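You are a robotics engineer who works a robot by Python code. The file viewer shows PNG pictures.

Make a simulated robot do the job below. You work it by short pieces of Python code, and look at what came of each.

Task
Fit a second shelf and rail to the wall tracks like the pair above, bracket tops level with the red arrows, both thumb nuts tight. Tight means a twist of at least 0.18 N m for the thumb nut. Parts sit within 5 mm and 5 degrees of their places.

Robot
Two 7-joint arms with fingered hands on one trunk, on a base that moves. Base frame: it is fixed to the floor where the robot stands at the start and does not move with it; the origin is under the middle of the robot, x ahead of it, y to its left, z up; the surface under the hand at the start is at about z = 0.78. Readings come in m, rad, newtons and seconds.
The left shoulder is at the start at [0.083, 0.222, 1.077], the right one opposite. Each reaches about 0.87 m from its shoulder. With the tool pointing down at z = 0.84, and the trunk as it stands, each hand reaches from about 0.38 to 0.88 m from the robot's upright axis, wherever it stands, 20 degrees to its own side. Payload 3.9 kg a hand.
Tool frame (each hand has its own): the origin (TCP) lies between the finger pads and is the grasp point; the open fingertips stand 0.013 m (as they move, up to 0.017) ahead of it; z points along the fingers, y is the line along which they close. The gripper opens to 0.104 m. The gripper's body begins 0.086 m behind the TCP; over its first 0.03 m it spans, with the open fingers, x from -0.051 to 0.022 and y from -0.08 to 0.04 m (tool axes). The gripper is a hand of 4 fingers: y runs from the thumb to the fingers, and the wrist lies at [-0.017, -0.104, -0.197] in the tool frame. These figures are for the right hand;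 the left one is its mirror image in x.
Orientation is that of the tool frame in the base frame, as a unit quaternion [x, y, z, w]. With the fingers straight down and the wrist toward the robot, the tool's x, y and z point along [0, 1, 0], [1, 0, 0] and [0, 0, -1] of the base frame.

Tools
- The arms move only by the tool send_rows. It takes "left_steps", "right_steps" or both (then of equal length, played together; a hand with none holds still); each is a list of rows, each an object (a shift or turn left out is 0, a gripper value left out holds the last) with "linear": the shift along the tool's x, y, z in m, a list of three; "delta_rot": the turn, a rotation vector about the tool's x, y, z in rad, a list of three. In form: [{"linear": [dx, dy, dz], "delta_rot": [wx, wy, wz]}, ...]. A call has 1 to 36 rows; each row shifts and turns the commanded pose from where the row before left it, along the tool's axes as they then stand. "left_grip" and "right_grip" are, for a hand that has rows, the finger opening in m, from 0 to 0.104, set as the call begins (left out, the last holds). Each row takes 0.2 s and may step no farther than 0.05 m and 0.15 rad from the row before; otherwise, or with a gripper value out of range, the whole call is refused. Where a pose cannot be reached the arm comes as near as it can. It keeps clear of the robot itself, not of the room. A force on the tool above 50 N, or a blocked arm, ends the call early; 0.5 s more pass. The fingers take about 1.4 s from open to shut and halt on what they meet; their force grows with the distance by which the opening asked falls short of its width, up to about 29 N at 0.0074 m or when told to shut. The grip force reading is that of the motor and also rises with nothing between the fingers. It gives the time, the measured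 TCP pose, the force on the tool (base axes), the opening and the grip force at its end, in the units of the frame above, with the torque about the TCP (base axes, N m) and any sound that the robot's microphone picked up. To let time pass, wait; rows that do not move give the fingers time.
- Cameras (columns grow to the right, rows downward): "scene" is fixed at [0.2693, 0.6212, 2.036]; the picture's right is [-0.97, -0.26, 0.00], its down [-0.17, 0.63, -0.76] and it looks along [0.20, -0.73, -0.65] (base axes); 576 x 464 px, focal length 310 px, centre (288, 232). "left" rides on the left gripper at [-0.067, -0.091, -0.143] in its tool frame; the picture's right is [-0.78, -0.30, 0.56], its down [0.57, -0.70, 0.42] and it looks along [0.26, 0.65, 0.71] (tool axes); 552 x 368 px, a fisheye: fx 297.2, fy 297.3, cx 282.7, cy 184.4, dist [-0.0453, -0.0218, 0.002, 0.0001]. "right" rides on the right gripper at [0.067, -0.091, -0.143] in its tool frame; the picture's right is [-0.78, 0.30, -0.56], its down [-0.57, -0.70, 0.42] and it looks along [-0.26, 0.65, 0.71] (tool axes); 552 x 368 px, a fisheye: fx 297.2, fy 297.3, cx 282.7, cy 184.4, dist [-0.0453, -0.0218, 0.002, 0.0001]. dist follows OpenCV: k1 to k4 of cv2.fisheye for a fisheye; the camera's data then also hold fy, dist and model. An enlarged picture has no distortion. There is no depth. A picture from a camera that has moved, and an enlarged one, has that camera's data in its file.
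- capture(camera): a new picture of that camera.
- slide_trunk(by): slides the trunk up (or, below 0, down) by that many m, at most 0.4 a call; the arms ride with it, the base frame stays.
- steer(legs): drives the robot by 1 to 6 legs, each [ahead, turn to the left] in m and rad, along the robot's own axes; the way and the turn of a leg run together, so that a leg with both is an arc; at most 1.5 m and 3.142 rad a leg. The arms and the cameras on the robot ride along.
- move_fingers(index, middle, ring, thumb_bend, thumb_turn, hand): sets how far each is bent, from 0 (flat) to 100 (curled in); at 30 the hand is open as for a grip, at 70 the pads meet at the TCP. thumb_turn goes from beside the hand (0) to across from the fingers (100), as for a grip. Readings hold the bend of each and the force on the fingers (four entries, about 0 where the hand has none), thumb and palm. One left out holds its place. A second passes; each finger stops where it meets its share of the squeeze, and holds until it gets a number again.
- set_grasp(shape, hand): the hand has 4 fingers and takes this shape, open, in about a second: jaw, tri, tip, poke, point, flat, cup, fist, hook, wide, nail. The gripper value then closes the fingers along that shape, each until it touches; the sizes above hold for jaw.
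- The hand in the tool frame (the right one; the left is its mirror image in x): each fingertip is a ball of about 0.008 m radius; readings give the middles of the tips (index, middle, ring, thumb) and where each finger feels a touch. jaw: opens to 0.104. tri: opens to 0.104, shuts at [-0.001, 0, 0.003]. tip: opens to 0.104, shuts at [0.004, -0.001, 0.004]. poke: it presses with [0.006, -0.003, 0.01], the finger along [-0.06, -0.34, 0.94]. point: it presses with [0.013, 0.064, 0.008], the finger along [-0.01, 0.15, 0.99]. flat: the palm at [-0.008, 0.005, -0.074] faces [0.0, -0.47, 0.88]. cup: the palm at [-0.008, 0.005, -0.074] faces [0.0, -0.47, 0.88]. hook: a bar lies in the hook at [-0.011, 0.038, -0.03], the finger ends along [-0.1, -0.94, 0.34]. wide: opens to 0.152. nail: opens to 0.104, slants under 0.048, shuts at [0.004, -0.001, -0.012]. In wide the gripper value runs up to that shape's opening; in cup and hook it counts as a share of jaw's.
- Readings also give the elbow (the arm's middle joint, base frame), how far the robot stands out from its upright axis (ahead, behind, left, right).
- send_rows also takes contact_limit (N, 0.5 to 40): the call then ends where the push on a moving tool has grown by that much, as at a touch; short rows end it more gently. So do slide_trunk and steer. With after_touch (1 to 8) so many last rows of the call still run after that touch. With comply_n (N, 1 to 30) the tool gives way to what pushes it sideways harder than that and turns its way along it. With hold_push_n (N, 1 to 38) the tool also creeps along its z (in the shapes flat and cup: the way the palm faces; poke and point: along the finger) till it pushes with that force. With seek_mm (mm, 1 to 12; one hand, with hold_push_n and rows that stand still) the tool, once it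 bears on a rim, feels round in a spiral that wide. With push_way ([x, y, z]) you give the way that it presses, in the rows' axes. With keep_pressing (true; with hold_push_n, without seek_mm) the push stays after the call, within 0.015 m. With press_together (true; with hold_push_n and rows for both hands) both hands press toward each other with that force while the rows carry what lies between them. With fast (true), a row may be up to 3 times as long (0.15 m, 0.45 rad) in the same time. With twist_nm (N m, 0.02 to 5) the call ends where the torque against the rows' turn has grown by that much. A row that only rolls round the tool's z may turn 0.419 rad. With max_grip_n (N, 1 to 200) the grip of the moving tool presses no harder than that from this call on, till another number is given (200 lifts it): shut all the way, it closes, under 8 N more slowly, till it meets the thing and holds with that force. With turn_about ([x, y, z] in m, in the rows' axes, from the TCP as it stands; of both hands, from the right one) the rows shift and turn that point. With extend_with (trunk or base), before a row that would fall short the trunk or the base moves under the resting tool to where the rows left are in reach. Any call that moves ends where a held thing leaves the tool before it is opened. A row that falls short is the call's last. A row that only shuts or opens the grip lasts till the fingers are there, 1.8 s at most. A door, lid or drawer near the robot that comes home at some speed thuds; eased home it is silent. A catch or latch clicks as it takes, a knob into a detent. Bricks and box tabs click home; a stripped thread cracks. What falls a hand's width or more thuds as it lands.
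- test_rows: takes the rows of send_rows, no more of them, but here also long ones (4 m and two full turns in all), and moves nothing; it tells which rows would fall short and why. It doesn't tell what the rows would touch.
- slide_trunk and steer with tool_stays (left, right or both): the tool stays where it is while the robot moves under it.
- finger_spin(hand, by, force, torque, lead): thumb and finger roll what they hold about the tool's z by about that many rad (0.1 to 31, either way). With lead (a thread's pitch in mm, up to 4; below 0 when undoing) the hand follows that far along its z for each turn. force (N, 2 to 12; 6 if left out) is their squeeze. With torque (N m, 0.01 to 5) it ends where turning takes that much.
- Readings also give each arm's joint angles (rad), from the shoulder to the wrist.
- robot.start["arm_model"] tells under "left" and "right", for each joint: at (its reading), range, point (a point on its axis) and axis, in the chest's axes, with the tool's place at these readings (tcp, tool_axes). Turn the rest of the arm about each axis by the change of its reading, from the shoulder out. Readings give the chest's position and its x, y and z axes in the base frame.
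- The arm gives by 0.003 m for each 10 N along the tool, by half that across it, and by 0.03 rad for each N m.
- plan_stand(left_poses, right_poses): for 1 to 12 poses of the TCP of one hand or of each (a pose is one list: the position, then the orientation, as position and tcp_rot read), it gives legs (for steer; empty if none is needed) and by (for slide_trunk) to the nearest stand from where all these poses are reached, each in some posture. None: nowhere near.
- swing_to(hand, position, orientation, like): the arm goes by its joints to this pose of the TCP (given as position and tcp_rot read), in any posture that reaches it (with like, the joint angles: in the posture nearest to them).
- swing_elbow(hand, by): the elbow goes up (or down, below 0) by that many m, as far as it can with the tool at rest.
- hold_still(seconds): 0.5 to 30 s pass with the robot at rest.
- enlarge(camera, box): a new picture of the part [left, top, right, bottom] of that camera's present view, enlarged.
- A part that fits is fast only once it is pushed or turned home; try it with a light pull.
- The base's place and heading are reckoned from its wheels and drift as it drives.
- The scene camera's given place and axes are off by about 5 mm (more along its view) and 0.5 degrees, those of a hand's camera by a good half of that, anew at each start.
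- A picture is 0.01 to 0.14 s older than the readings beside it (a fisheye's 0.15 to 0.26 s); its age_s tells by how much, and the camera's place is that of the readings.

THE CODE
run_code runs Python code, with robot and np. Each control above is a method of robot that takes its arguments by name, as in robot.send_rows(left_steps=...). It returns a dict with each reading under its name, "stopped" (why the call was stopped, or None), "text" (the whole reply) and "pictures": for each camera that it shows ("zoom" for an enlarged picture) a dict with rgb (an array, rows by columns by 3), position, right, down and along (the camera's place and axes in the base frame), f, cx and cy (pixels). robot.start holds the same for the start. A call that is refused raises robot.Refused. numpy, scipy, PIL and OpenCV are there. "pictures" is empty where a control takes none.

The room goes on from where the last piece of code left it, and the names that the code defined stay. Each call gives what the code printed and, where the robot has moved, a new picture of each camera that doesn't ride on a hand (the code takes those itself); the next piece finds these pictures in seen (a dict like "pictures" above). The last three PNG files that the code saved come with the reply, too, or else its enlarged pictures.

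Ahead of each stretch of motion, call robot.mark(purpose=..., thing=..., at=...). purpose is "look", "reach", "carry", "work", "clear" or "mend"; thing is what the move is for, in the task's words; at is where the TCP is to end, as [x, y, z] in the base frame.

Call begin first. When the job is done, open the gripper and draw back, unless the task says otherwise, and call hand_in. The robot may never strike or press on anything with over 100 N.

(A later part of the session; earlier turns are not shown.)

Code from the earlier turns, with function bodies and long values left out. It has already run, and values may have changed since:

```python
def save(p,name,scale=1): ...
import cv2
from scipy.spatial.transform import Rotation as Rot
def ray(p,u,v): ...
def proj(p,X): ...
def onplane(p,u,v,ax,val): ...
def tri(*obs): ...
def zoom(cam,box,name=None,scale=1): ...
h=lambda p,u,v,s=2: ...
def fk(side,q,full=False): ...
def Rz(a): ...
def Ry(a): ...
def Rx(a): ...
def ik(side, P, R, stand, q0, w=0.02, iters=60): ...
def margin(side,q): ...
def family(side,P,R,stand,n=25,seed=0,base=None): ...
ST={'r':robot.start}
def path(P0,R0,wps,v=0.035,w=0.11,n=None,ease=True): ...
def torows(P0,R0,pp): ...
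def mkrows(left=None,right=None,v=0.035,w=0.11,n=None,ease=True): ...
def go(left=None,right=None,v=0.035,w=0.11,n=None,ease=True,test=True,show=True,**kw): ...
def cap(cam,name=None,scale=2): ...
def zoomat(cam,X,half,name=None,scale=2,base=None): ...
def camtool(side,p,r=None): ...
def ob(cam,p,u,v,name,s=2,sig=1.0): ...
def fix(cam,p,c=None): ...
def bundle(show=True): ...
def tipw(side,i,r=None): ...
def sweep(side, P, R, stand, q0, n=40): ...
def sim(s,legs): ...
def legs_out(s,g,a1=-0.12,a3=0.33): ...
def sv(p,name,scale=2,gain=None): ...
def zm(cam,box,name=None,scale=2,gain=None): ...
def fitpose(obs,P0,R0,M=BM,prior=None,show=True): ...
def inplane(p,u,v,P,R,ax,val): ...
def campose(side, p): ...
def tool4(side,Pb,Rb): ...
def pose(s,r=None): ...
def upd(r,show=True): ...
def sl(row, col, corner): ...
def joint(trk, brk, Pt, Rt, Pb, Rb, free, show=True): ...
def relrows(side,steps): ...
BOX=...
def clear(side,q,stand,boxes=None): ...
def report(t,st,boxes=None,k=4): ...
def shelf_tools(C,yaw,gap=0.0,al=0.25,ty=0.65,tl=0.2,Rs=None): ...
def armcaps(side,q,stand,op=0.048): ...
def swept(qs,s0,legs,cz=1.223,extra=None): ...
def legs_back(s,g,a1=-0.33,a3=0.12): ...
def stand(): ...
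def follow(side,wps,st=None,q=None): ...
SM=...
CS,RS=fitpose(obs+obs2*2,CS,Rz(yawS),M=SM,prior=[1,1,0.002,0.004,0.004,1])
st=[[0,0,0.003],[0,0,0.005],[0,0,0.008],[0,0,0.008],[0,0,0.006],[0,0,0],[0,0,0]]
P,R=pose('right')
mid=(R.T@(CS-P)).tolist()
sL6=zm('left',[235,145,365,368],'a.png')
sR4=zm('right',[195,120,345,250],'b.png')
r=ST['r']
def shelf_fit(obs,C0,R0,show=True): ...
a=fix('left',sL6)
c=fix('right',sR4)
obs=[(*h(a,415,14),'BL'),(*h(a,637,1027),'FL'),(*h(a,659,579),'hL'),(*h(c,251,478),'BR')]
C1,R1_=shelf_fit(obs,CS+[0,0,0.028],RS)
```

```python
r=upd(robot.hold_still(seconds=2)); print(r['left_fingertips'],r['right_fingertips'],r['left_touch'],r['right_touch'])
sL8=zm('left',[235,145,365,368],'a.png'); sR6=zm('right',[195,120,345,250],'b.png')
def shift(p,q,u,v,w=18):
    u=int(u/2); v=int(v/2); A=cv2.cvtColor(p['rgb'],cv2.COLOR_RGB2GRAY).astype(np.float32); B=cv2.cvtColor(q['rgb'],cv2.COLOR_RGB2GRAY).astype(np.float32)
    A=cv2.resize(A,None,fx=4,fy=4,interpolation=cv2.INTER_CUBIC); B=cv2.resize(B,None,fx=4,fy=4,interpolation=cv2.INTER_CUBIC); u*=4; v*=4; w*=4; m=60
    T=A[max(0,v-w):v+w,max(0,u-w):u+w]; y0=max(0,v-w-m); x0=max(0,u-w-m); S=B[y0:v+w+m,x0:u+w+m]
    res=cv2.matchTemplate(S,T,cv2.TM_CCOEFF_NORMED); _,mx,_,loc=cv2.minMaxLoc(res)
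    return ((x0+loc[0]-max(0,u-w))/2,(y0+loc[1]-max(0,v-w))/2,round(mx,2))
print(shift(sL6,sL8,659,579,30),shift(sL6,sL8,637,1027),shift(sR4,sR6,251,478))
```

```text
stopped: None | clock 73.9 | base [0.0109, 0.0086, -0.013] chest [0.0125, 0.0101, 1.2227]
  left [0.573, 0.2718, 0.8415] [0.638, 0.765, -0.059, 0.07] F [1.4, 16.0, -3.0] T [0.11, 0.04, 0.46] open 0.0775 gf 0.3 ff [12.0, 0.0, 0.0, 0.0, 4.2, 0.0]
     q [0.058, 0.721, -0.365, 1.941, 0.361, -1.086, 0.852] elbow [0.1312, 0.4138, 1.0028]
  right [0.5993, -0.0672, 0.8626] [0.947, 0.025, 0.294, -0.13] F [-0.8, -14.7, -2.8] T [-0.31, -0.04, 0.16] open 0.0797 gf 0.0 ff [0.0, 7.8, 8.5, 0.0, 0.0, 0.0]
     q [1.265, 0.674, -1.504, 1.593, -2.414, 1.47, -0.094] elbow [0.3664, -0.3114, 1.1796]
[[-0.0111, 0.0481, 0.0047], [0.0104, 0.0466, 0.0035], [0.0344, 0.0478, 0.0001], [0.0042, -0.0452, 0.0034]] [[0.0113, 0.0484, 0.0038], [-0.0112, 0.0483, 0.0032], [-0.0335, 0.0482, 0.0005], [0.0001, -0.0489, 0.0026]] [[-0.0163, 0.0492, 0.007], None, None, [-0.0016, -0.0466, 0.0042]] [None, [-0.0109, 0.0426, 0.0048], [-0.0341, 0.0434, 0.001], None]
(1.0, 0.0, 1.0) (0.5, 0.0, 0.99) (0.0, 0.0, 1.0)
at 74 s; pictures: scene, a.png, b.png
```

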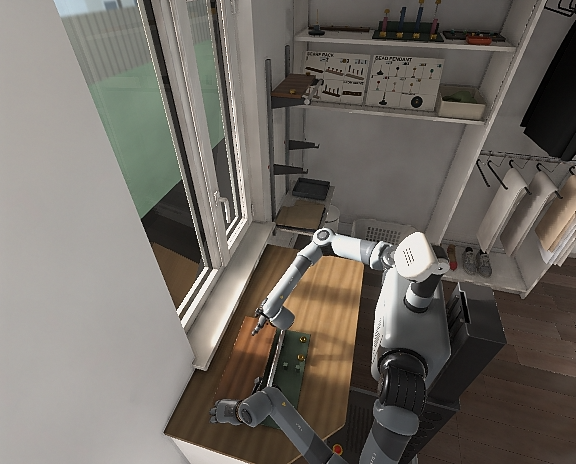

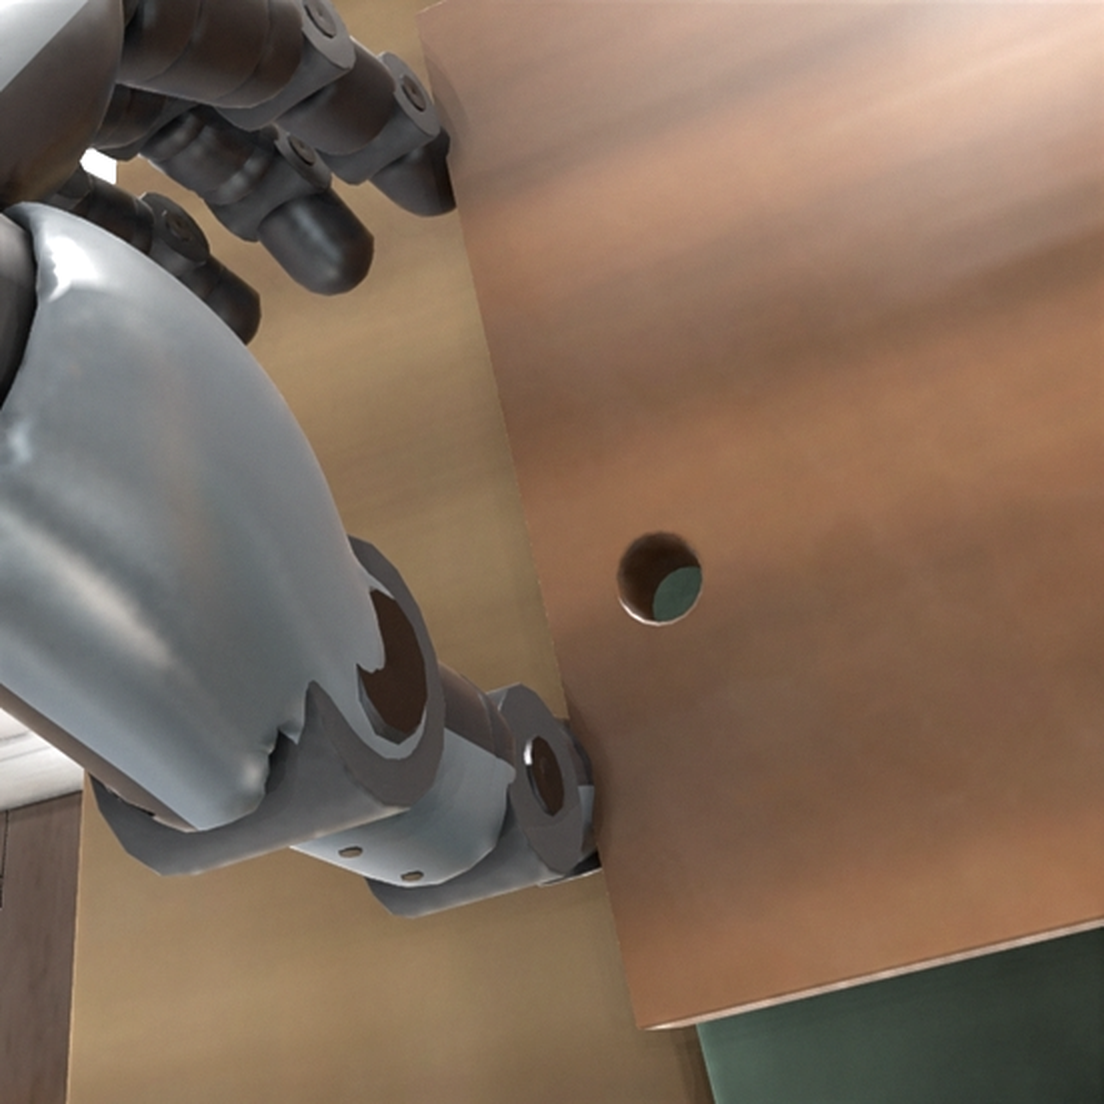

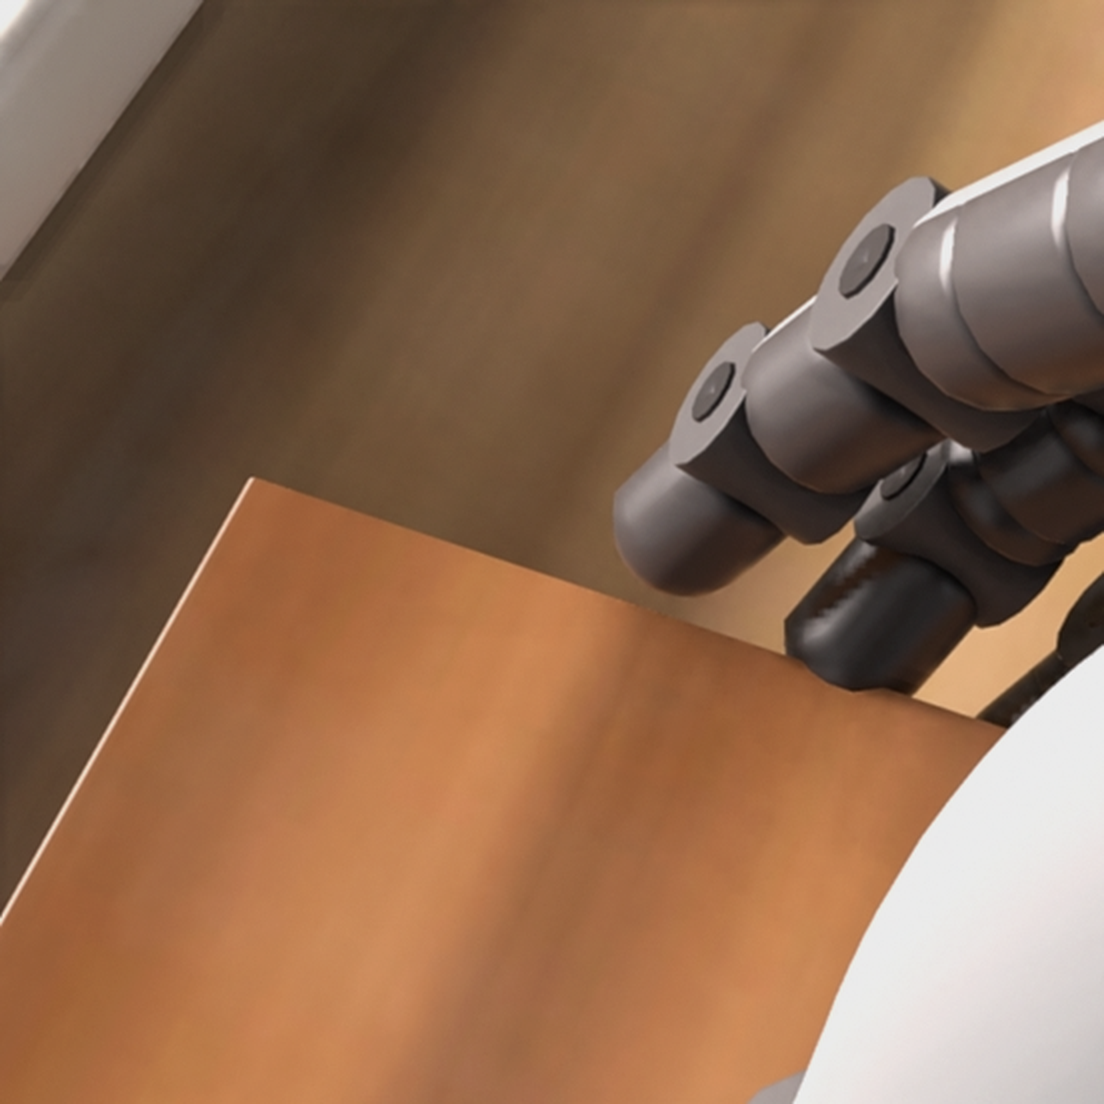

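```python
C1=CS+[0,0.001,0.0265]; R1_=Rz(0.035)
HS={s:(R1_.T@(pose(s)[0]-C1),R1_.T@pose(s)[1]) for s in ('left','right')}
def hands(C,R): return {s:(np.array(C)+R@HS[s][0],R@HS[s][1]) for s in HS}
def carryrows(C0,R0,wps,v=0.03,w=0.08,n=None,ease=True):
    pp=path(C0,R0,wps,v,w,n,ease); out={}
    for s in ('left','right'):
        Rh=R0.T@pose(s)[1]; out[s+'_steps']=torows(C0,R0@Rh,[(p,r@Rh) for p,r in pp])
    P,R=pose('right'); out['turn_about']=(R.T@(C0-P)).tolist()
    return out
st=stand(); WALL=np.array([0.11,-0.86,-0.49])
def tobase(X,yaw,src,dst):   # same pose relative to the robot, seen from another stand
    X=np.array(X,float); rel=Rz(-src[2])@(X-[src[0],src[1],0]); return Rz(dst[2])@rel+[dst[0],dst[1],0],yaw-src[2]+dst[2]
for Cw,yw in (([0.63,-1.07,1.215],-0.05),([0.62,-1.05,1.215],-0.1),([0.64,-1.06,1.21],0.0)):
    Cc,yc=tobase(Cw,yw,WALL,st); H=hands(Cc,Rz(yc)); qs={}
    for s in ('left','right'):
        wp=[hands(C1+[-0.01,0,0.08],R1_)[s],H[s]]
        qs[s],w=follow(s,wp); print(s,qs[s].round(2),margin(s,qs[s]).min().round(2),max(x[1] for x in w))
    legs=legs_out(np.array(st[:3]),WALL)
    rel,yr=tobase(Cw,yw,WALL,(0,0,0)); ex=[rel+Rz(yr)@[x,y,z] for x in np.linspace(-.075,.075,7) for y in np.linspace(-.185,.185,13) for z in (-.008,)]
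    print(Cc,yc,legs); print(swept(qs,st[:3],legs,extra=ex))
```

```text
left [ 0.78  1.3  -0.16  2.45  1.23 -1.99  1.66] 0.02 0.0002
right [ 1.71  1.02 -1.13  1.58 -1.89  1.58 -0.93] 0.43 0.0001
[0.5693 0.0608 1.215 ] 0.427 [[-0.12, -1.5404], [0.6768, 0.0], [0.33, 1.0634]]
[(0.017, ('left', 'tips', 'studL')), (0.018, ('right', 'elbow', 'closet')), (0.021, ('right', 'upper', 'closet')), (0.022, ('load', '', 'studL')), (0.023, ('load', '', 'studR'))]
left [ 0.65  1.28 -0.01  2.47  1.23 -1.99  1.55] 0.02 0.0002
right [ 1.73  1.02 -1.12  1.65 -1.89  1.65 -0.82] 0.36 0.0001
[0.5512 0.074  1.215 ] 0.377 [[-0.12, -1.5404], [0.6768, 0.0], [0.33, 1.0634]]
[(0.019, ('left', 'tips', 'studL')), (0.021, ('right', 'elbow', 'closet')), (0.022, ('load', '', 'studL')), (0.024, ('right', 'upper', 'closet')), (0.026, ('load', '', 'studR'))]
left [ 0.74  1.33 -0.14  2.47  1.23 -1.99  1.7 ] 0.02 0.0002
right [ 1.71  0.97 -1.14  1.53 -1.9   1.54 -0.97] 0.47 0.0001
[0.5736 0.0743 1.21  ] 0.477 [[-0.12, -1.5404], [0.6768, 0.0], [0.33, 1.0634]]
[(0.013, ('left', 'tips', 'studL')), (0.017, ('load', '', 'studL')), (0.018, ('load', '', 'studR')), (0.019, ('right', 'tips', 'studR')), (0.025, ('right', 'elbow', 'closet'))]
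at 74 s; pictures: none, as the robot has not moved
```

```python
for WALL_,Cw,yw in (([0.06,-0.84,-0.47],[0.635,-1.07,1.222],0.0),([0.05,-0.83,-0.5],[0.635,-1.07,1.222],-0.05),([0.06,-0.85,-0.42],[0.635,-1.07,1.222],-0.03),([0.04,-0.85,-0.45],[0.635,-1.07,1.222],-0.03)):
    WALL_=np.array(WALL_); Cc,yc=tobase(Cw,yw,WALL_,st); H=hands(Cc,Rz(yc)); qs={}; print(WALL_,Cc,yc)
    for s in ('left','right'):
        wp=[hands(C1+[-0.0,0,0.08],R1_)[s],H[s]]
        qs[s],w=follow(s,wp); print(' ',s,qs[s].round(2),margin(s,qs[s]).min().round(2),max(x[1] for x in w),clear(s,qs[s],st)[0])
        for Cf in ([0.696,-1.083,1.198],[0.696,-1.083,1.168]):
            q,e,W=ik(s,*hands(Cf,np.eye(3))[s],(*WALL_,1.223),qs[s]); print('      final',q.round(2),round(e,4),[c for c in clear(s,q,(*WALL_,1.223),{k:v for k,v in BOX.items() if k[:2] not in ('br','st')})][:2])
    legs=legs_out(np.array(st[:3]),WALL_,a3=0.28)
    rel,yr=tobase(Cw,yw,WALL_,(0,0,0)); ex=[rel+Rz(yr)@[x,y,z] for x in np.linspace(-.075,.075,7) for y in np.linspace(-.185,.185,13) for z in (-.008,)]
    print('  ',legs); print('  ',swept(qs,st[:3],legs,extra=ex))
```

```text
[ 0.06 -0.84 -0.47] [0.6284 0.0559 1.222 ] 0.45699999999999996
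  left [ 0.95  1.2  -0.37  2.27  1.1  -1.99  1.61] 0.02 0.0002 (0.188, 'knuck', 'wall')
      final [ 0.97  1.16 -0.49  2.08  0.98 -1.85  1.51] 0.0 [(0.011, 'knuck', 'trkL'), (0.019, 'tips', 'trkL')]
      final [ 0.9   1.16 -0.5   2.12  0.93 -1.8   1.53] 0.0 [(0.011, 'knuck', 'trkL'), (0.019, 'tips', 'trkL')]
  right [ 1.72  0.91 -1.15  1.31 -1.91  1.49 -1.11] 0.52 0.0002 (0.044, 'tips', 'wall')
      final [ 1.72  0.72 -1.17  1.   -1.96  1.39 -1.22] 0.0 [(0.037, 'barrel', 'upBrR'), (0.038, 'tips', 'trkR')]
      final [ 1.67  0.73 -1.19  1.04 -1.98  1.35 -1.18] 0.0 [(0.038, 'tips', 'trkR'), (0.058, 'tips', 'wall')]
   [[-0.12, -1.5759], [0.6986, 0.0], [0.28, 1.1189]]
   [(0.001, ('right', 'palm', 'closet')), (0.016, ('load', '', 'wall')), (0.024, ('left', 'tips', 'studL')), (0.027, ('right', 'neck', 'closet')), (0.029, ('load', '', 'studL'))]
[ 0.05 -0.83 -0.5 ] [0.6402 0.0703 1.222 ] 0.437
  left [ 0.91  1.14 -0.31  2.21  1.03 -1.99  1.5 ] 0.02 0.0002 (0.172, 'knuck', 'wall')
      final [ 0.94  1.11 -0.44  2.05  0.92 -1.89  1.47] 0.0001 [(0.011, 'knuck', 'trkL'), (0.019, 'tips', 'trkL')]
      final [ 0.86  1.11 -0.45  2.08  0.88 -1.84  1.49] 0.0 [(0.011, 'knuck', 'trkL'), (0.019, 'tips', 'trkL')]
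  right [ 1.74  0.85 -1.15  1.24 -1.94  1.5  -1.1 ] 0.51 0.0002 (0.036, 'tips', 'wall')
      final [ 1.73  0.63 -1.17  0.87 -1.96  1.35 -1.28] 0.0 [(0.038, 'tips', 'trkR'), (0.039, 'barrel', 'upBrR')]
      final [ 1.69  0.64 -1.18  0.92 -1.98  1.32 -1.24] 0.0 [(0.038, 'tips', 'trkR'), (0.058, 'tips', 'wall')]
   [[-0.12, -1.5853], [0.6859, 0.0], [0.28, 1.0983]]
   [(0.007, ('load', '', 'wall')), (0.009, ('right', 'palm', 'closet')), (0.023, ('left', 'tips', 'studL')), (0.029, ('load', '', 'studL')), (0.03, ('load', '', 'studR'))]
[ 0.06 -0.85 -0.42] [0.626  0.0342 1.222 ] 0.377
  left [ 0.96  1.11 -0.37  2.23  1.04 -1.99  1.53] 0.02 0.0002 (0.174, 'knuck', 'wall')
      final [ 0.99  1.07 -0.49  2.05  0.93 -1.87  1.47] 0.0001 [(0.011, 'knuck', 'trkL'), (0.019, 'tips', 'trkL')]
      final [ 0.92  1.07 -0.51  2.09  0.89 -1.82  1.48] 0.0 [(0.011, 'knuck', 'trkL'), (0.019, 'tips', 'trkL')]
  right [ 1.71  0.98 -1.15  1.39 -1.92  1.54 -1.04] 0.47 0.0001 (0.06, 'tips', 'wall')
      final [ 1.7   0.8  -1.17  1.08 -1.96  1.41 -1.17] 0.0 [(0.036, 'barrel', 'upBrR'), (0.038, 'tips', 'trkR')]
      final [ 1.66  0.81 -1.19  1.13 -1.98  1.38 -1.13] 0.0 [(0.038, 'tips', 'trkR'), (0.058, 'tips', 'wall')]
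   [[-0.12, -1.5818], [0.7131, 0.0], [0.28, 1.1748]]
   [(-0.006, ('right', 'palm', 'closet')), (0.019, ('right', 'neck', 'closet')), (0.023, ('left', 'tips', 'studL')), (0.029, ('load', '', 'studL')), (0.029, ('load', '', 'studR'))]
[ 0.04 -0.85 -0.45] [0.6431 0.0611 1.222 ] 0.40700000000000003
  left [ 0.92  1.1  -0.32  2.18  1.   -1.99  1.46] 0.02 0.0002 (0.163, 'knuck', 'wall')
      final [ 0.95  1.06 -0.44  2.    0.89 -1.86  1.41] 0.0001 [(0.011, 'knuck', 'trkL'), (0.019, 'tips', 'trkL')]
      final [ 0.88  1.06 -0.45  2.03  0.85 -1.82  1.43] 0.0 [(0.011, 'knuck', 'trkL'), (0.019, 'tips', 'trkL')]
  right [ 1.73  0.87 -1.15  1.25 -1.94  1.51 -1.08] 0.5 0.0002 (0.038, 'tips', 'wall')
      final [ 1.73  0.67 -1.17  0.91 -1.97  1.38 -1.24] 0.0 [(0.038, 'barrel', 'upBrR'), (0.038, 'tips', 'trkR')]
      final [ 1.68  0.68 -1.19  0.96 -1.99  1.35 -1.19] 0.0 [(0.038, 'tips', 'trkR'), (0.058, 'tips', 'wall')]
   [[-0.12, -1.6035], [0.7105, 0.0], [0.28, 1.1665]]
   [(-0.012, ('right', 'palm', 'closet')), (0.008, ('load', '', 'wall')), (0.011, ('right', 'neck', 'closet')), (0.022, ('left', 'tips', 'studL')), (0.029, ('load', '', 'studL'))]
at 74 s; pictures: none, as the robot has not moved
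```

```python
res=[]
qL_seed=[1.0,1.5,-0.5,2.3,1.25,-1.65,1.5]; qR_seed=[1.7,1.0,-1.15,1.6,-1.9,1.6,-0.8]
for WALL_ in ([0.07,-0.83,-0.5],[0.07,-0.84,-0.45]):
  legs=legs_out(np.array(st[:3]),np.array(WALL_),a3=0.28)
  for rx in (0.54,0.57):
    for ry in (0.07,0.12):
      for yr in (0.1,0.25):
        H=hands([rx,ry,1.222],Rz(yr)); qs={}; ok=True
        for s,q0 in (('left',qL_seed),('right',qR_seed)):
            qs[s],e,W=ik(s,*H[s],(0,0,0,1.223),q0); ok&=e<1e-3
        if not ok: print('no',rx,ry,yr); continue
        ex=[np.array([rx,ry,1.222])+Rz(yr)@[x,y,-.008] for x in np.linspace(-.075,.075,7) for y in np.linspace(-.185,.185,13)]
        sw=[x for x in swept(qs,st[:3],legs,extra=ex)]
        print(WALL_,rx,ry,yr,[margin(s,qs[s]).min().round(2) for s in qs],[(d,k[0][0],k[1],k[2]) for d,k in sw])
```

```text
[0.07, -0.83, -0.5] 0.54 0.07 0.1 [np.float64(0.24), np.float64(0.13)] [(0.022, 'l', 'tips', 'studL'), (0.03, 'l', '', 'studL'), (0.046, 'l', 'tips', 'brL'), (0.05, 'l', 'thumb', 'brL'), (0.054, 'l', '', 'brL')]
[0.07, -0.83, -0.5] 0.54 0.07 0.25 [np.float64(0.13), np.float64(0.25)] [(0.029, 'l', 'tips', 'studL'), (0.029, 'l', '', 'studL'), (0.046, 'l', 'tips', 'brL'), (0.053, 'r', 'elbow', 'closet'), (0.054, 'l', '', 'brL')]
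[0.07, -0.83, -0.5] 0.54 0.12 0.1 [np.float64(0.3), np.float64(0.1)] [(0.023, 'l', 'tips', 'studL'), (0.029, 'l', '', 'studL'), (0.036, 'l', 'knuck', 'wall'), (0.046, 'l', 'tips', 'brL'), (0.049, 'l', 'thumb', 'brL')]
[0.07, -0.83, -0.5] 0.54 0.12 0.25 [np.float64(0.17), np.float64(0.22)] [(0.028, 'l', 'tips', 'studL'), (0.029, 'l', '', 'studL'), (0.046, 'l', 'tips', 'brL'), (0.054, 'l', '', 'brL'), (0.055, 'l', 'knuck', 'studL')]
[0.07, -0.83, -0.5] 0.57 0.07 0.1 [np.float64(0.33), np.float64(0.17)] [(0.027, 'l', '', 'trkL'), (0.029, 'l', 'knuck', 'trkL'), (0.03, 'l', 'tips', 'studL'), (0.03, 'l', '', 'studL'), (0.034, 'l', 'knuck', 'wall')]
[0.07, -0.83, -0.5] 0.57 0.07 0.25 [np.float64(0.22), np.float64(0.29)] [(0.023, 'l', 'tips', 'studL'), (0.03, 'l', '', 'studL'), (0.041, 'l', '', 'studR'), (0.046, 'l', 'tips', 'brL'), (0.051, 'l', 'thumb', 'brL')]
[0.07, -0.83, -0.5] 0.57 0.12 0.1 [np.float64(0.39), np.float64(0.14)] [(0.01, 'l', 'knuck', 'wall'), (0.021, 'l', '', 'trkL'), (0.024, 'l', '', 'wall'), (0.026, 'l', 'tips', 'wall'), (0.028, 'l', 'knuck', 'trkL')]
[0.07, -0.83, -0.5] 0.57 0.12 0.25 [np.float64(0.27), np.float64(0.26)] [(0.023, 'l', 'tips', 'studL'), (0.03, 'l', '', 'studL'), (0.041, 'l', '', 'trkL'), (0.043, 'l', 'knuck', 'wall'), (0.044, 'r', 'barrel', 'upRail')]
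[0.07, -0.84, -0.45] 0.54 0.07 0.1 [np.float64(0.24), np.float64(0.13)] [(0.021, 'l', 'tips', 'studL'), (0.029, 'l', '', 'studL'), (0.046, 'l', 'tips', 'brL'), (0.05, 'l', 'thumb', 'brL'), (0.054, 'l', '', 'brL')]
[0.07, -0.84, -0.45] 0.54 0.07 0.25 [np.float64(0.13), np.float64(0.25)] [(0.03, 'l', '', 'studL'), (0.034, 'l', 'tips', 'studL'), (0.047, 'l', 'tips', 'brL'), (0.049, 'r', 'elbow', 'closet'), (0.053, 'r', 'upper', 'closet')]
[0.07, -0.84, -0.45] 0.54 0.12 0.1 [np.float64(0.3), np.float64(0.1)] [(0.021, 'l', 'tips', 'studL'), (0.029, 'l', '', 'studL'), (0.04, 'l', 'knuck', 'wall'), (0.046, 'l', 'tips', 'brL'), (0.049, 'l', 'thumb', 'brL')]
[0.07, -0.84, -0.45] 0.54 0.12 0.25 [np.float64(0.17), np.float64(0.22)] [(0.029, 'l', '', 'studL'), (0.031, 'l', 'tips', 'studL'), (0.046, 'l', 'tips', 'brL'), (0.052, 'r', 'barrel', 'upRail'), (0.054, 'l', '', 'brL')]
[0.07, -0.84, -0.45] 0.57 0.07 0.1 [np.float64(0.33), np.float64(0.17)] [(0.025, 'l', 'tips', 'studL'), (0.029, 'l', '', 'studL'), (0.033, 'l', '', 'trkL'), (0.034, 'l', 'knuck', 'wall'), (0.042, 'l', 'knuck', 'trkL')]
[0.07, -0.84, -0.45] 0.57 0.07 0.25 [np.float64(0.22), np.float64(0.29)] [(0.022, 'l', 'tips', 'studL'), (0.029, 'l', '', 'studL'), (0.042, 'l', '', 'studR'), (0.046, 'l', 'tips', 'brL'), (0.051, 'l', 'thumb', 'brL')]
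[0.07, -0.84, -0.45] 0.57 0.12 0.1 [np.float64(0.39), np.float64(0.14)] [(0.013, 'l', 'knuck', 'wall'), (0.024, 'l', '', 'wall'), (0.026, 'l', '', 'trkL'), (0.028, 'l', 'tips', 'wall'), (0.03, 'l', 'tips', 'studL')]
[0.07, -0.84, -0.45] 0.57 0.12 0.25 [np.float64(0.27), np.float64(0.26)] [(0.021, 'l', 'tips', 'studL'), (0.029, 'l', '', 'studL'), (0.035, 'r', 'barrel', 'upRail'), (0.043, 'r', 'fore', 'upRail'), (0.045, 'l', '', 'trkL')]
at 74 s; pictures: none, as the robot has not moved
```

```python
WALL=np.array([0.07,-0.835,-0.48])
Cc,yc=tobase([0.55,0.09,1.222],0.25,(0,0,0),st)
wps=[(C1+[-0.003,0,0.06],R1_),(Cc,Rz(yc))]
a_=carryrows(C1,R1_,wps,v=0.025); print(len(a_['left_steps']))
try: tt=robot.test_rows(**a_)
except Exception as ex_: print(ex_); tt=None
if tt: print(tt['text'])
H=hands(Cc,Rz(yc))
for s in H: print(s,[(H[s][0]+H[s][1]@np.array(x)).round(3).tolist() for x in ST['r'][s+'_fingertips']])
```

```text
20
every row is in reach
left fingertips at the last pose, as now bent (base frame): [[0.565, 0.286, 1.224], [0.556, 0.305, 1.22], [0.549, 0.328, 1.219], [0.472, 0.266, 1.223]]
right fingertips at the last pose, as now bent (base frame): [[0.632, -0.087, 1.24], [0.614, -0.09, 1.227], [0.593, -0.094, 1.217], [0.591, 0.0, 1.258]]
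left [[0.562, 0.287, 1.221], [0.553, 0.306, 1.219], [0.545, 0.329, 1.218], [0.47, 0.267, 1.22]]
right [[0.633, -0.088, 1.237], [0.614, -0.092, 1.225], [0.595, -0.095, 1.215], [0.593, -0.001, 1.254]]
at 74 s; pictures: scene
```

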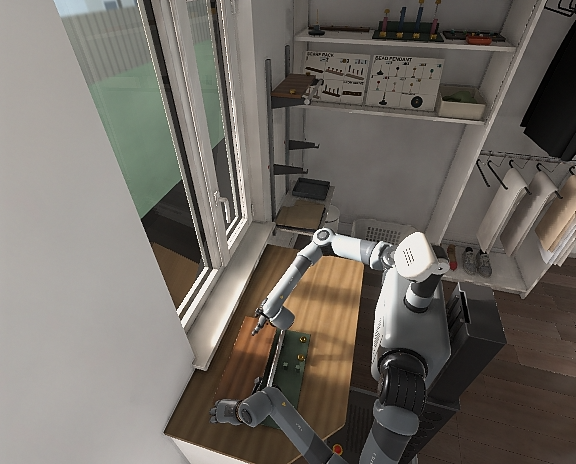

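```python
a_=carryrows(C1,R1_,wps,v=0.019); print(len(a_['left_steps']))
robot.mark(purpose='carry',thing='shelf',at=H['right'][0].tolist())
r=upd(robot.send_rows(**a_,hold_push_n=16,press_together=True))
print(r['left_touch'],r['right_touch'])
sL9=zm('left',[235,145,365,368],'a.png'); sR7=zm('right',[195,120,345,250],'b.png')
print(shift(sL8,sL9,659,579,30),shift(sL8,sL9,637,1027),shift(sR6,sR7,251,478))
legs=legs_out(np.array(stand()[:3]),WALL,a3=0.28)
ex=[np.array([0.55,0.09,1.222])+Rz(0.25)@[x,y,-.008] for x in np.linspace(-.075,.075,7) for y in np.linspace(-.185,.185,13)]
print(legs,swept({s:r[s+'_joint angles'] for s in ('left','right')},stand()[:3],legs,extra=ex))
```

```text
26
stopped: None | clock 79.5 | base [0.0109, 0.0086, -0.013] chest [0.0126, 0.0101, 1.2227]
  left [0.5178, 0.2803, 1.2244] [0.558, 0.824, -0.056, 0.077] F [-3.4, 16.5, -3.8] T [0.05, 0.05, 0.33] open 0.0774 gf 1.4 ff [11.1, 0.0, 0.0, 0.0, 5.4, 0.0]
     q [0.665, 1.026, 0.044, 2.3, 1.035, -2.04, 1.194] elbow [0.2554, 0.4594, 1.1413]
  right [0.6079, -0.0483, 1.2463] [0.94, 0.121, 0.278, -0.16] F [3.4, -15.7, -2.2] T [-0.29, -0.12, 0.18] open 0.0797 gf 0.1 ff [0.0, 8.0, 8.4, 0.0, 0.0, 0.0]
     q [1.768, 0.946, -1.121, 1.621, -1.908, 1.772, -0.681] elbow [0.337, -0.3362, 1.3511]
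  extra: ["left joints allow a turn about the tool's z of: [2.793, -2.269]", "right joints allow a turn about the tool's z of: [4.014, -1.92]"]
[[-0.0159, 0.0496, 0.0065], None, None, [-0.0028, -0.0473, 0.0045]] [None, [-0.011, 0.043, 0.0042], [-0.0339, 0.0434, 0.0009], None]
(-2.5, 2.0, 0.8) (22.0, 30.0, 0.05) (-30.0, -30.0, 0.55)
[[-0.12, -1.5617], [0.6929, 0.0], [0.28, 1.0947]] [(0.025, ('left', 'tips', 'studL')), (0.029, ('load', '', 'studL')), (0.046, ('left', 'tips', 'brL')), (0.053, ('left', 'thumb', 'brL')), (0.054, ('load', '', 'brL'))]
at 80 s; pictures: scene, a.png, b.png
```

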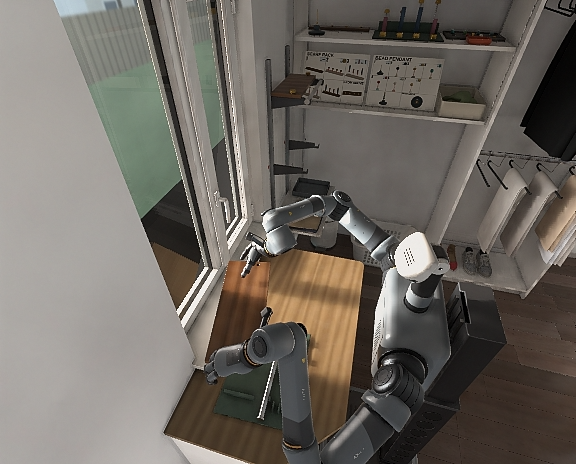

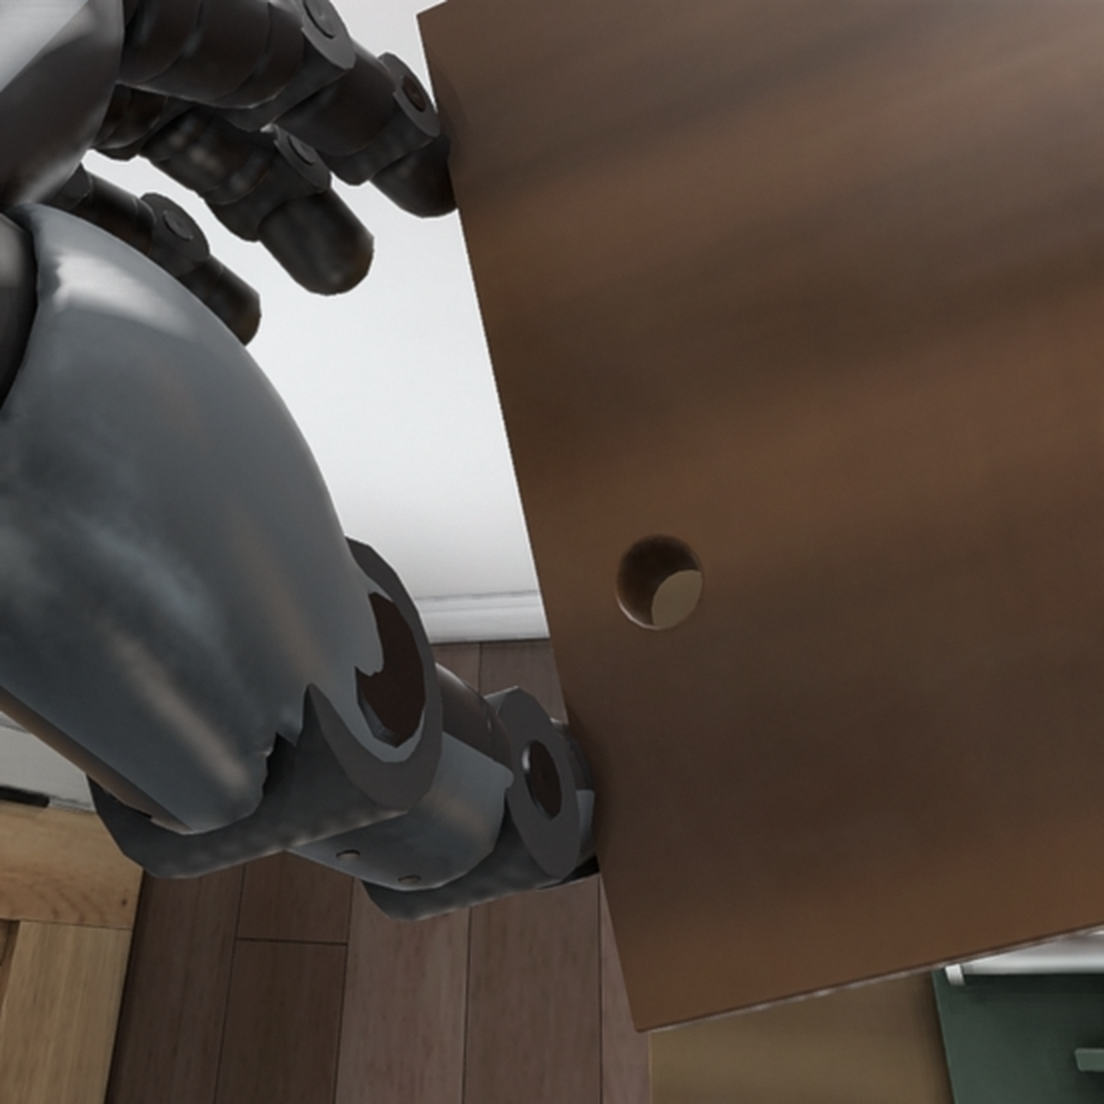

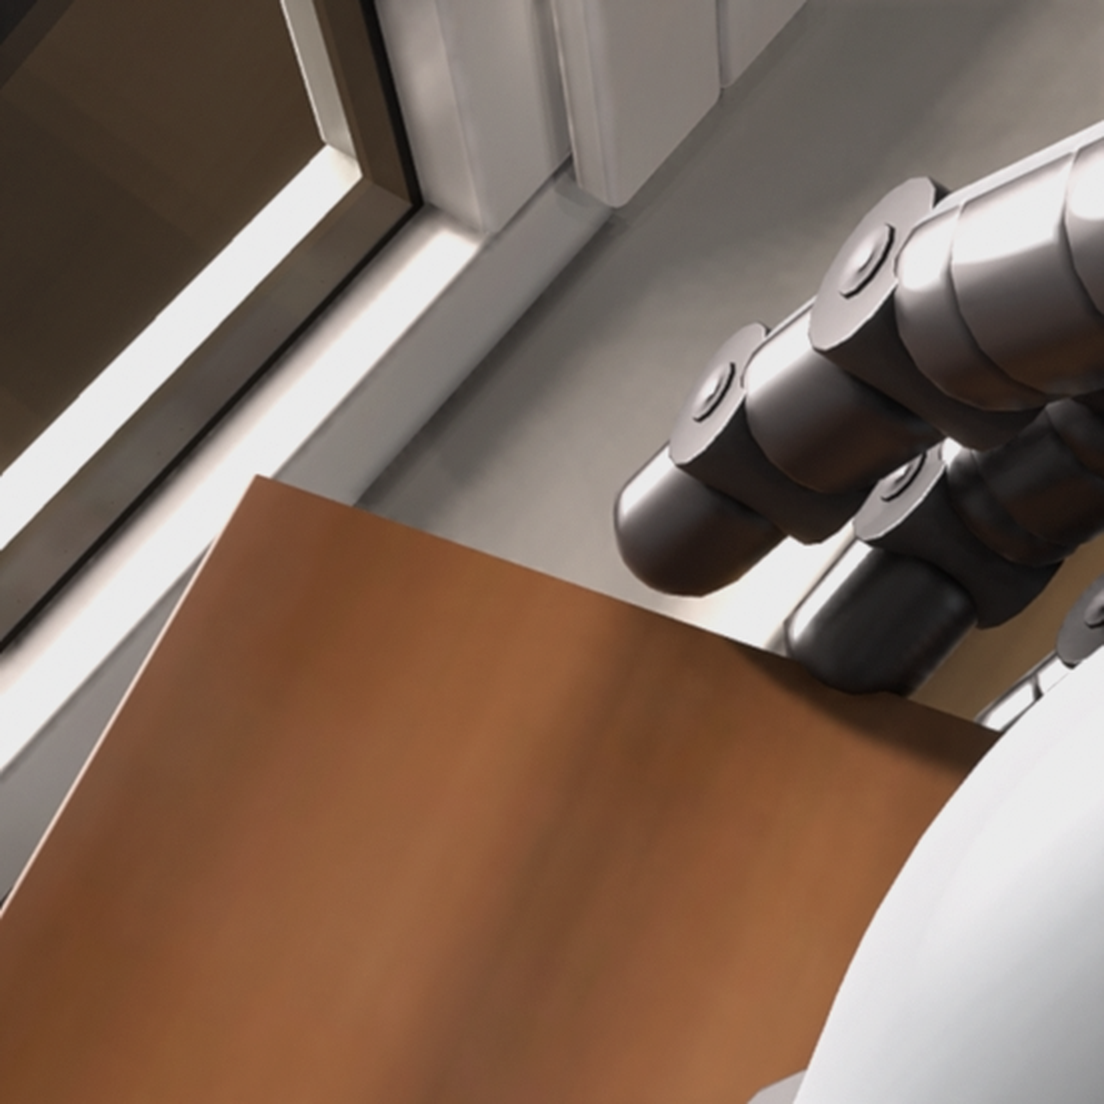

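```python
robot.mark(purpose='carry',thing='shelf',at=[0.58,-1.17,1.246])
r=upd(robot.steer(legs=legs))
print(r['left_touch'],r['right_touch'])
L11=cap('left'); sv(L11,'a.png'); R11=cap('right'); sv(R11,'b.png')
```

```text
stopped: None | clock 90.6 | base [0.0876, -0.8219, -0.446] chest [0.0881, -0.8207, 1.2212]
  left [0.6615, -0.7893, 1.2244] [0.723, 0.684, -0.071, 0.065] F [3.6, 15.2, -3.0] T [0.12, -0.01, 0.24] open 0.0774 gf 0.9 ff [10.0, 0.0, 0.1, 0.0, 5.2, 0.0]
     q [0.667, 1.066, 0.04, 2.299, 1.072, -2.014, 1.211] elbow [0.498, -0.5088, 1.1469]
  right [0.6044, -1.1242, 1.2465] [0.943, -0.084, 0.306, -0.098] F [-4.9, -13.9, -3.0] T [-0.27, 0.05, 0.19] open 0.0799 gf 0.2 ff [0.0, 7.8, 7.5, 0.0, 0.0, 0.0]
     q [1.77, 0.948, -1.117, 1.623, -1.906, 1.773, -0.681] elbow [0.234, -1.2734, 1.3496]
[[-0.0166, 0.0489, 0.0074], None, None, [-0.0011, -0.0475, 0.0035]] [None, [-0.0111, 0.0426, 0.0047], [-0.0344, 0.0434, 0.0021], None]
at 91 s; pictures: scene, a.png, b.png
```

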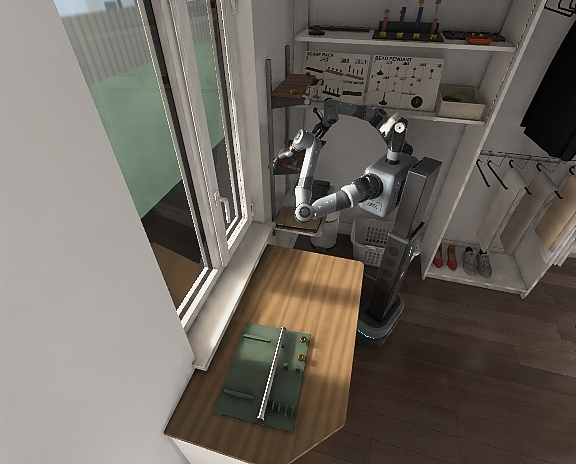

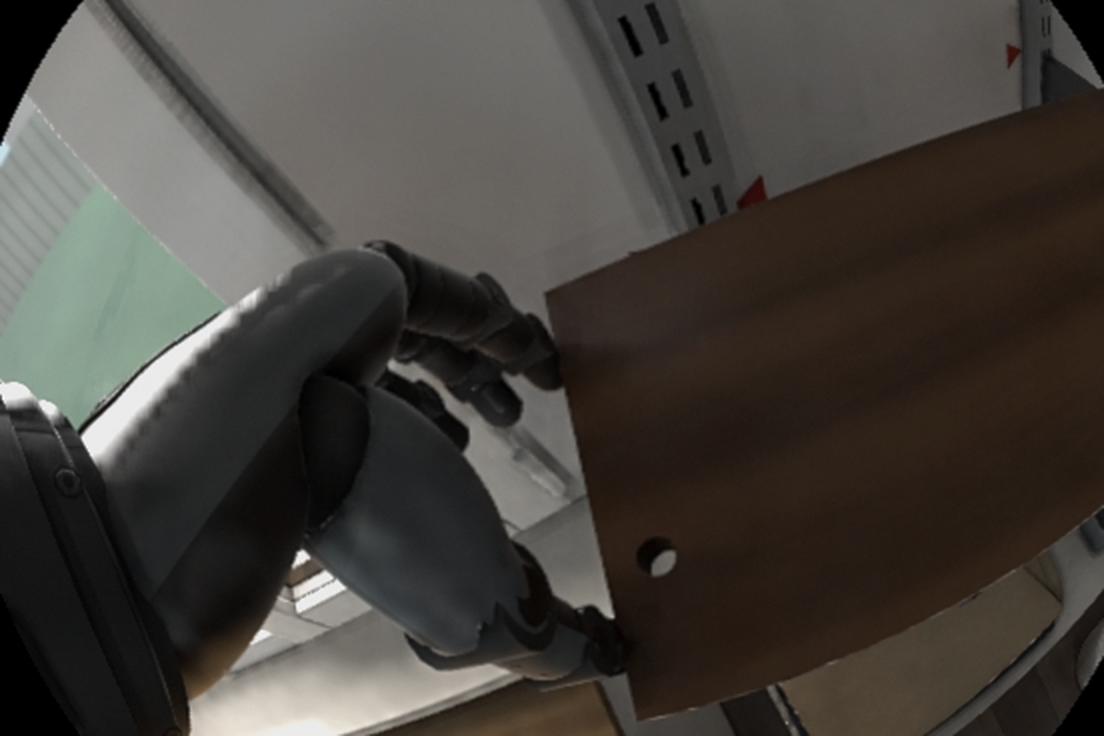

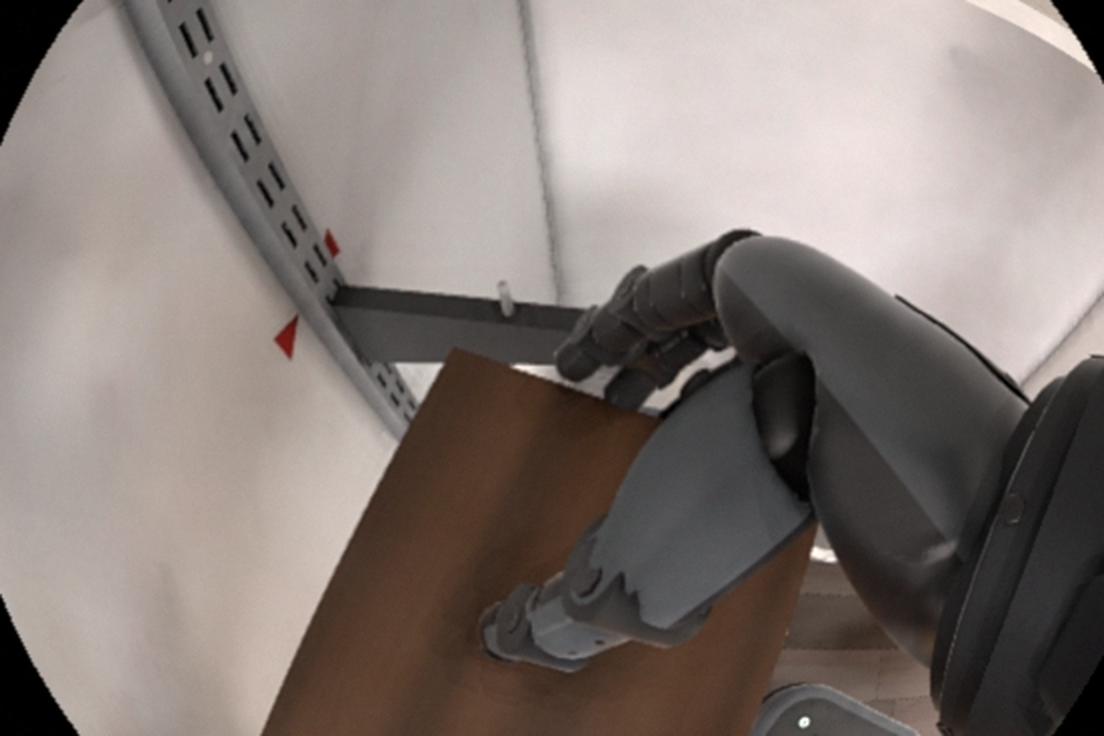

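```python
pR1=zm('right',[125,85,275,195],'a.png'); pL1=zm('left',[295,0,395,120],'b.png'); pL2=zm('left',[485,0,552,60],'c.png')
pL3=zm('left',[235,135,365,368]); pR2=zm('right',[195,120,345,250])
```

```text
at 91 s; pictures: a.png, b.png, c.png
```

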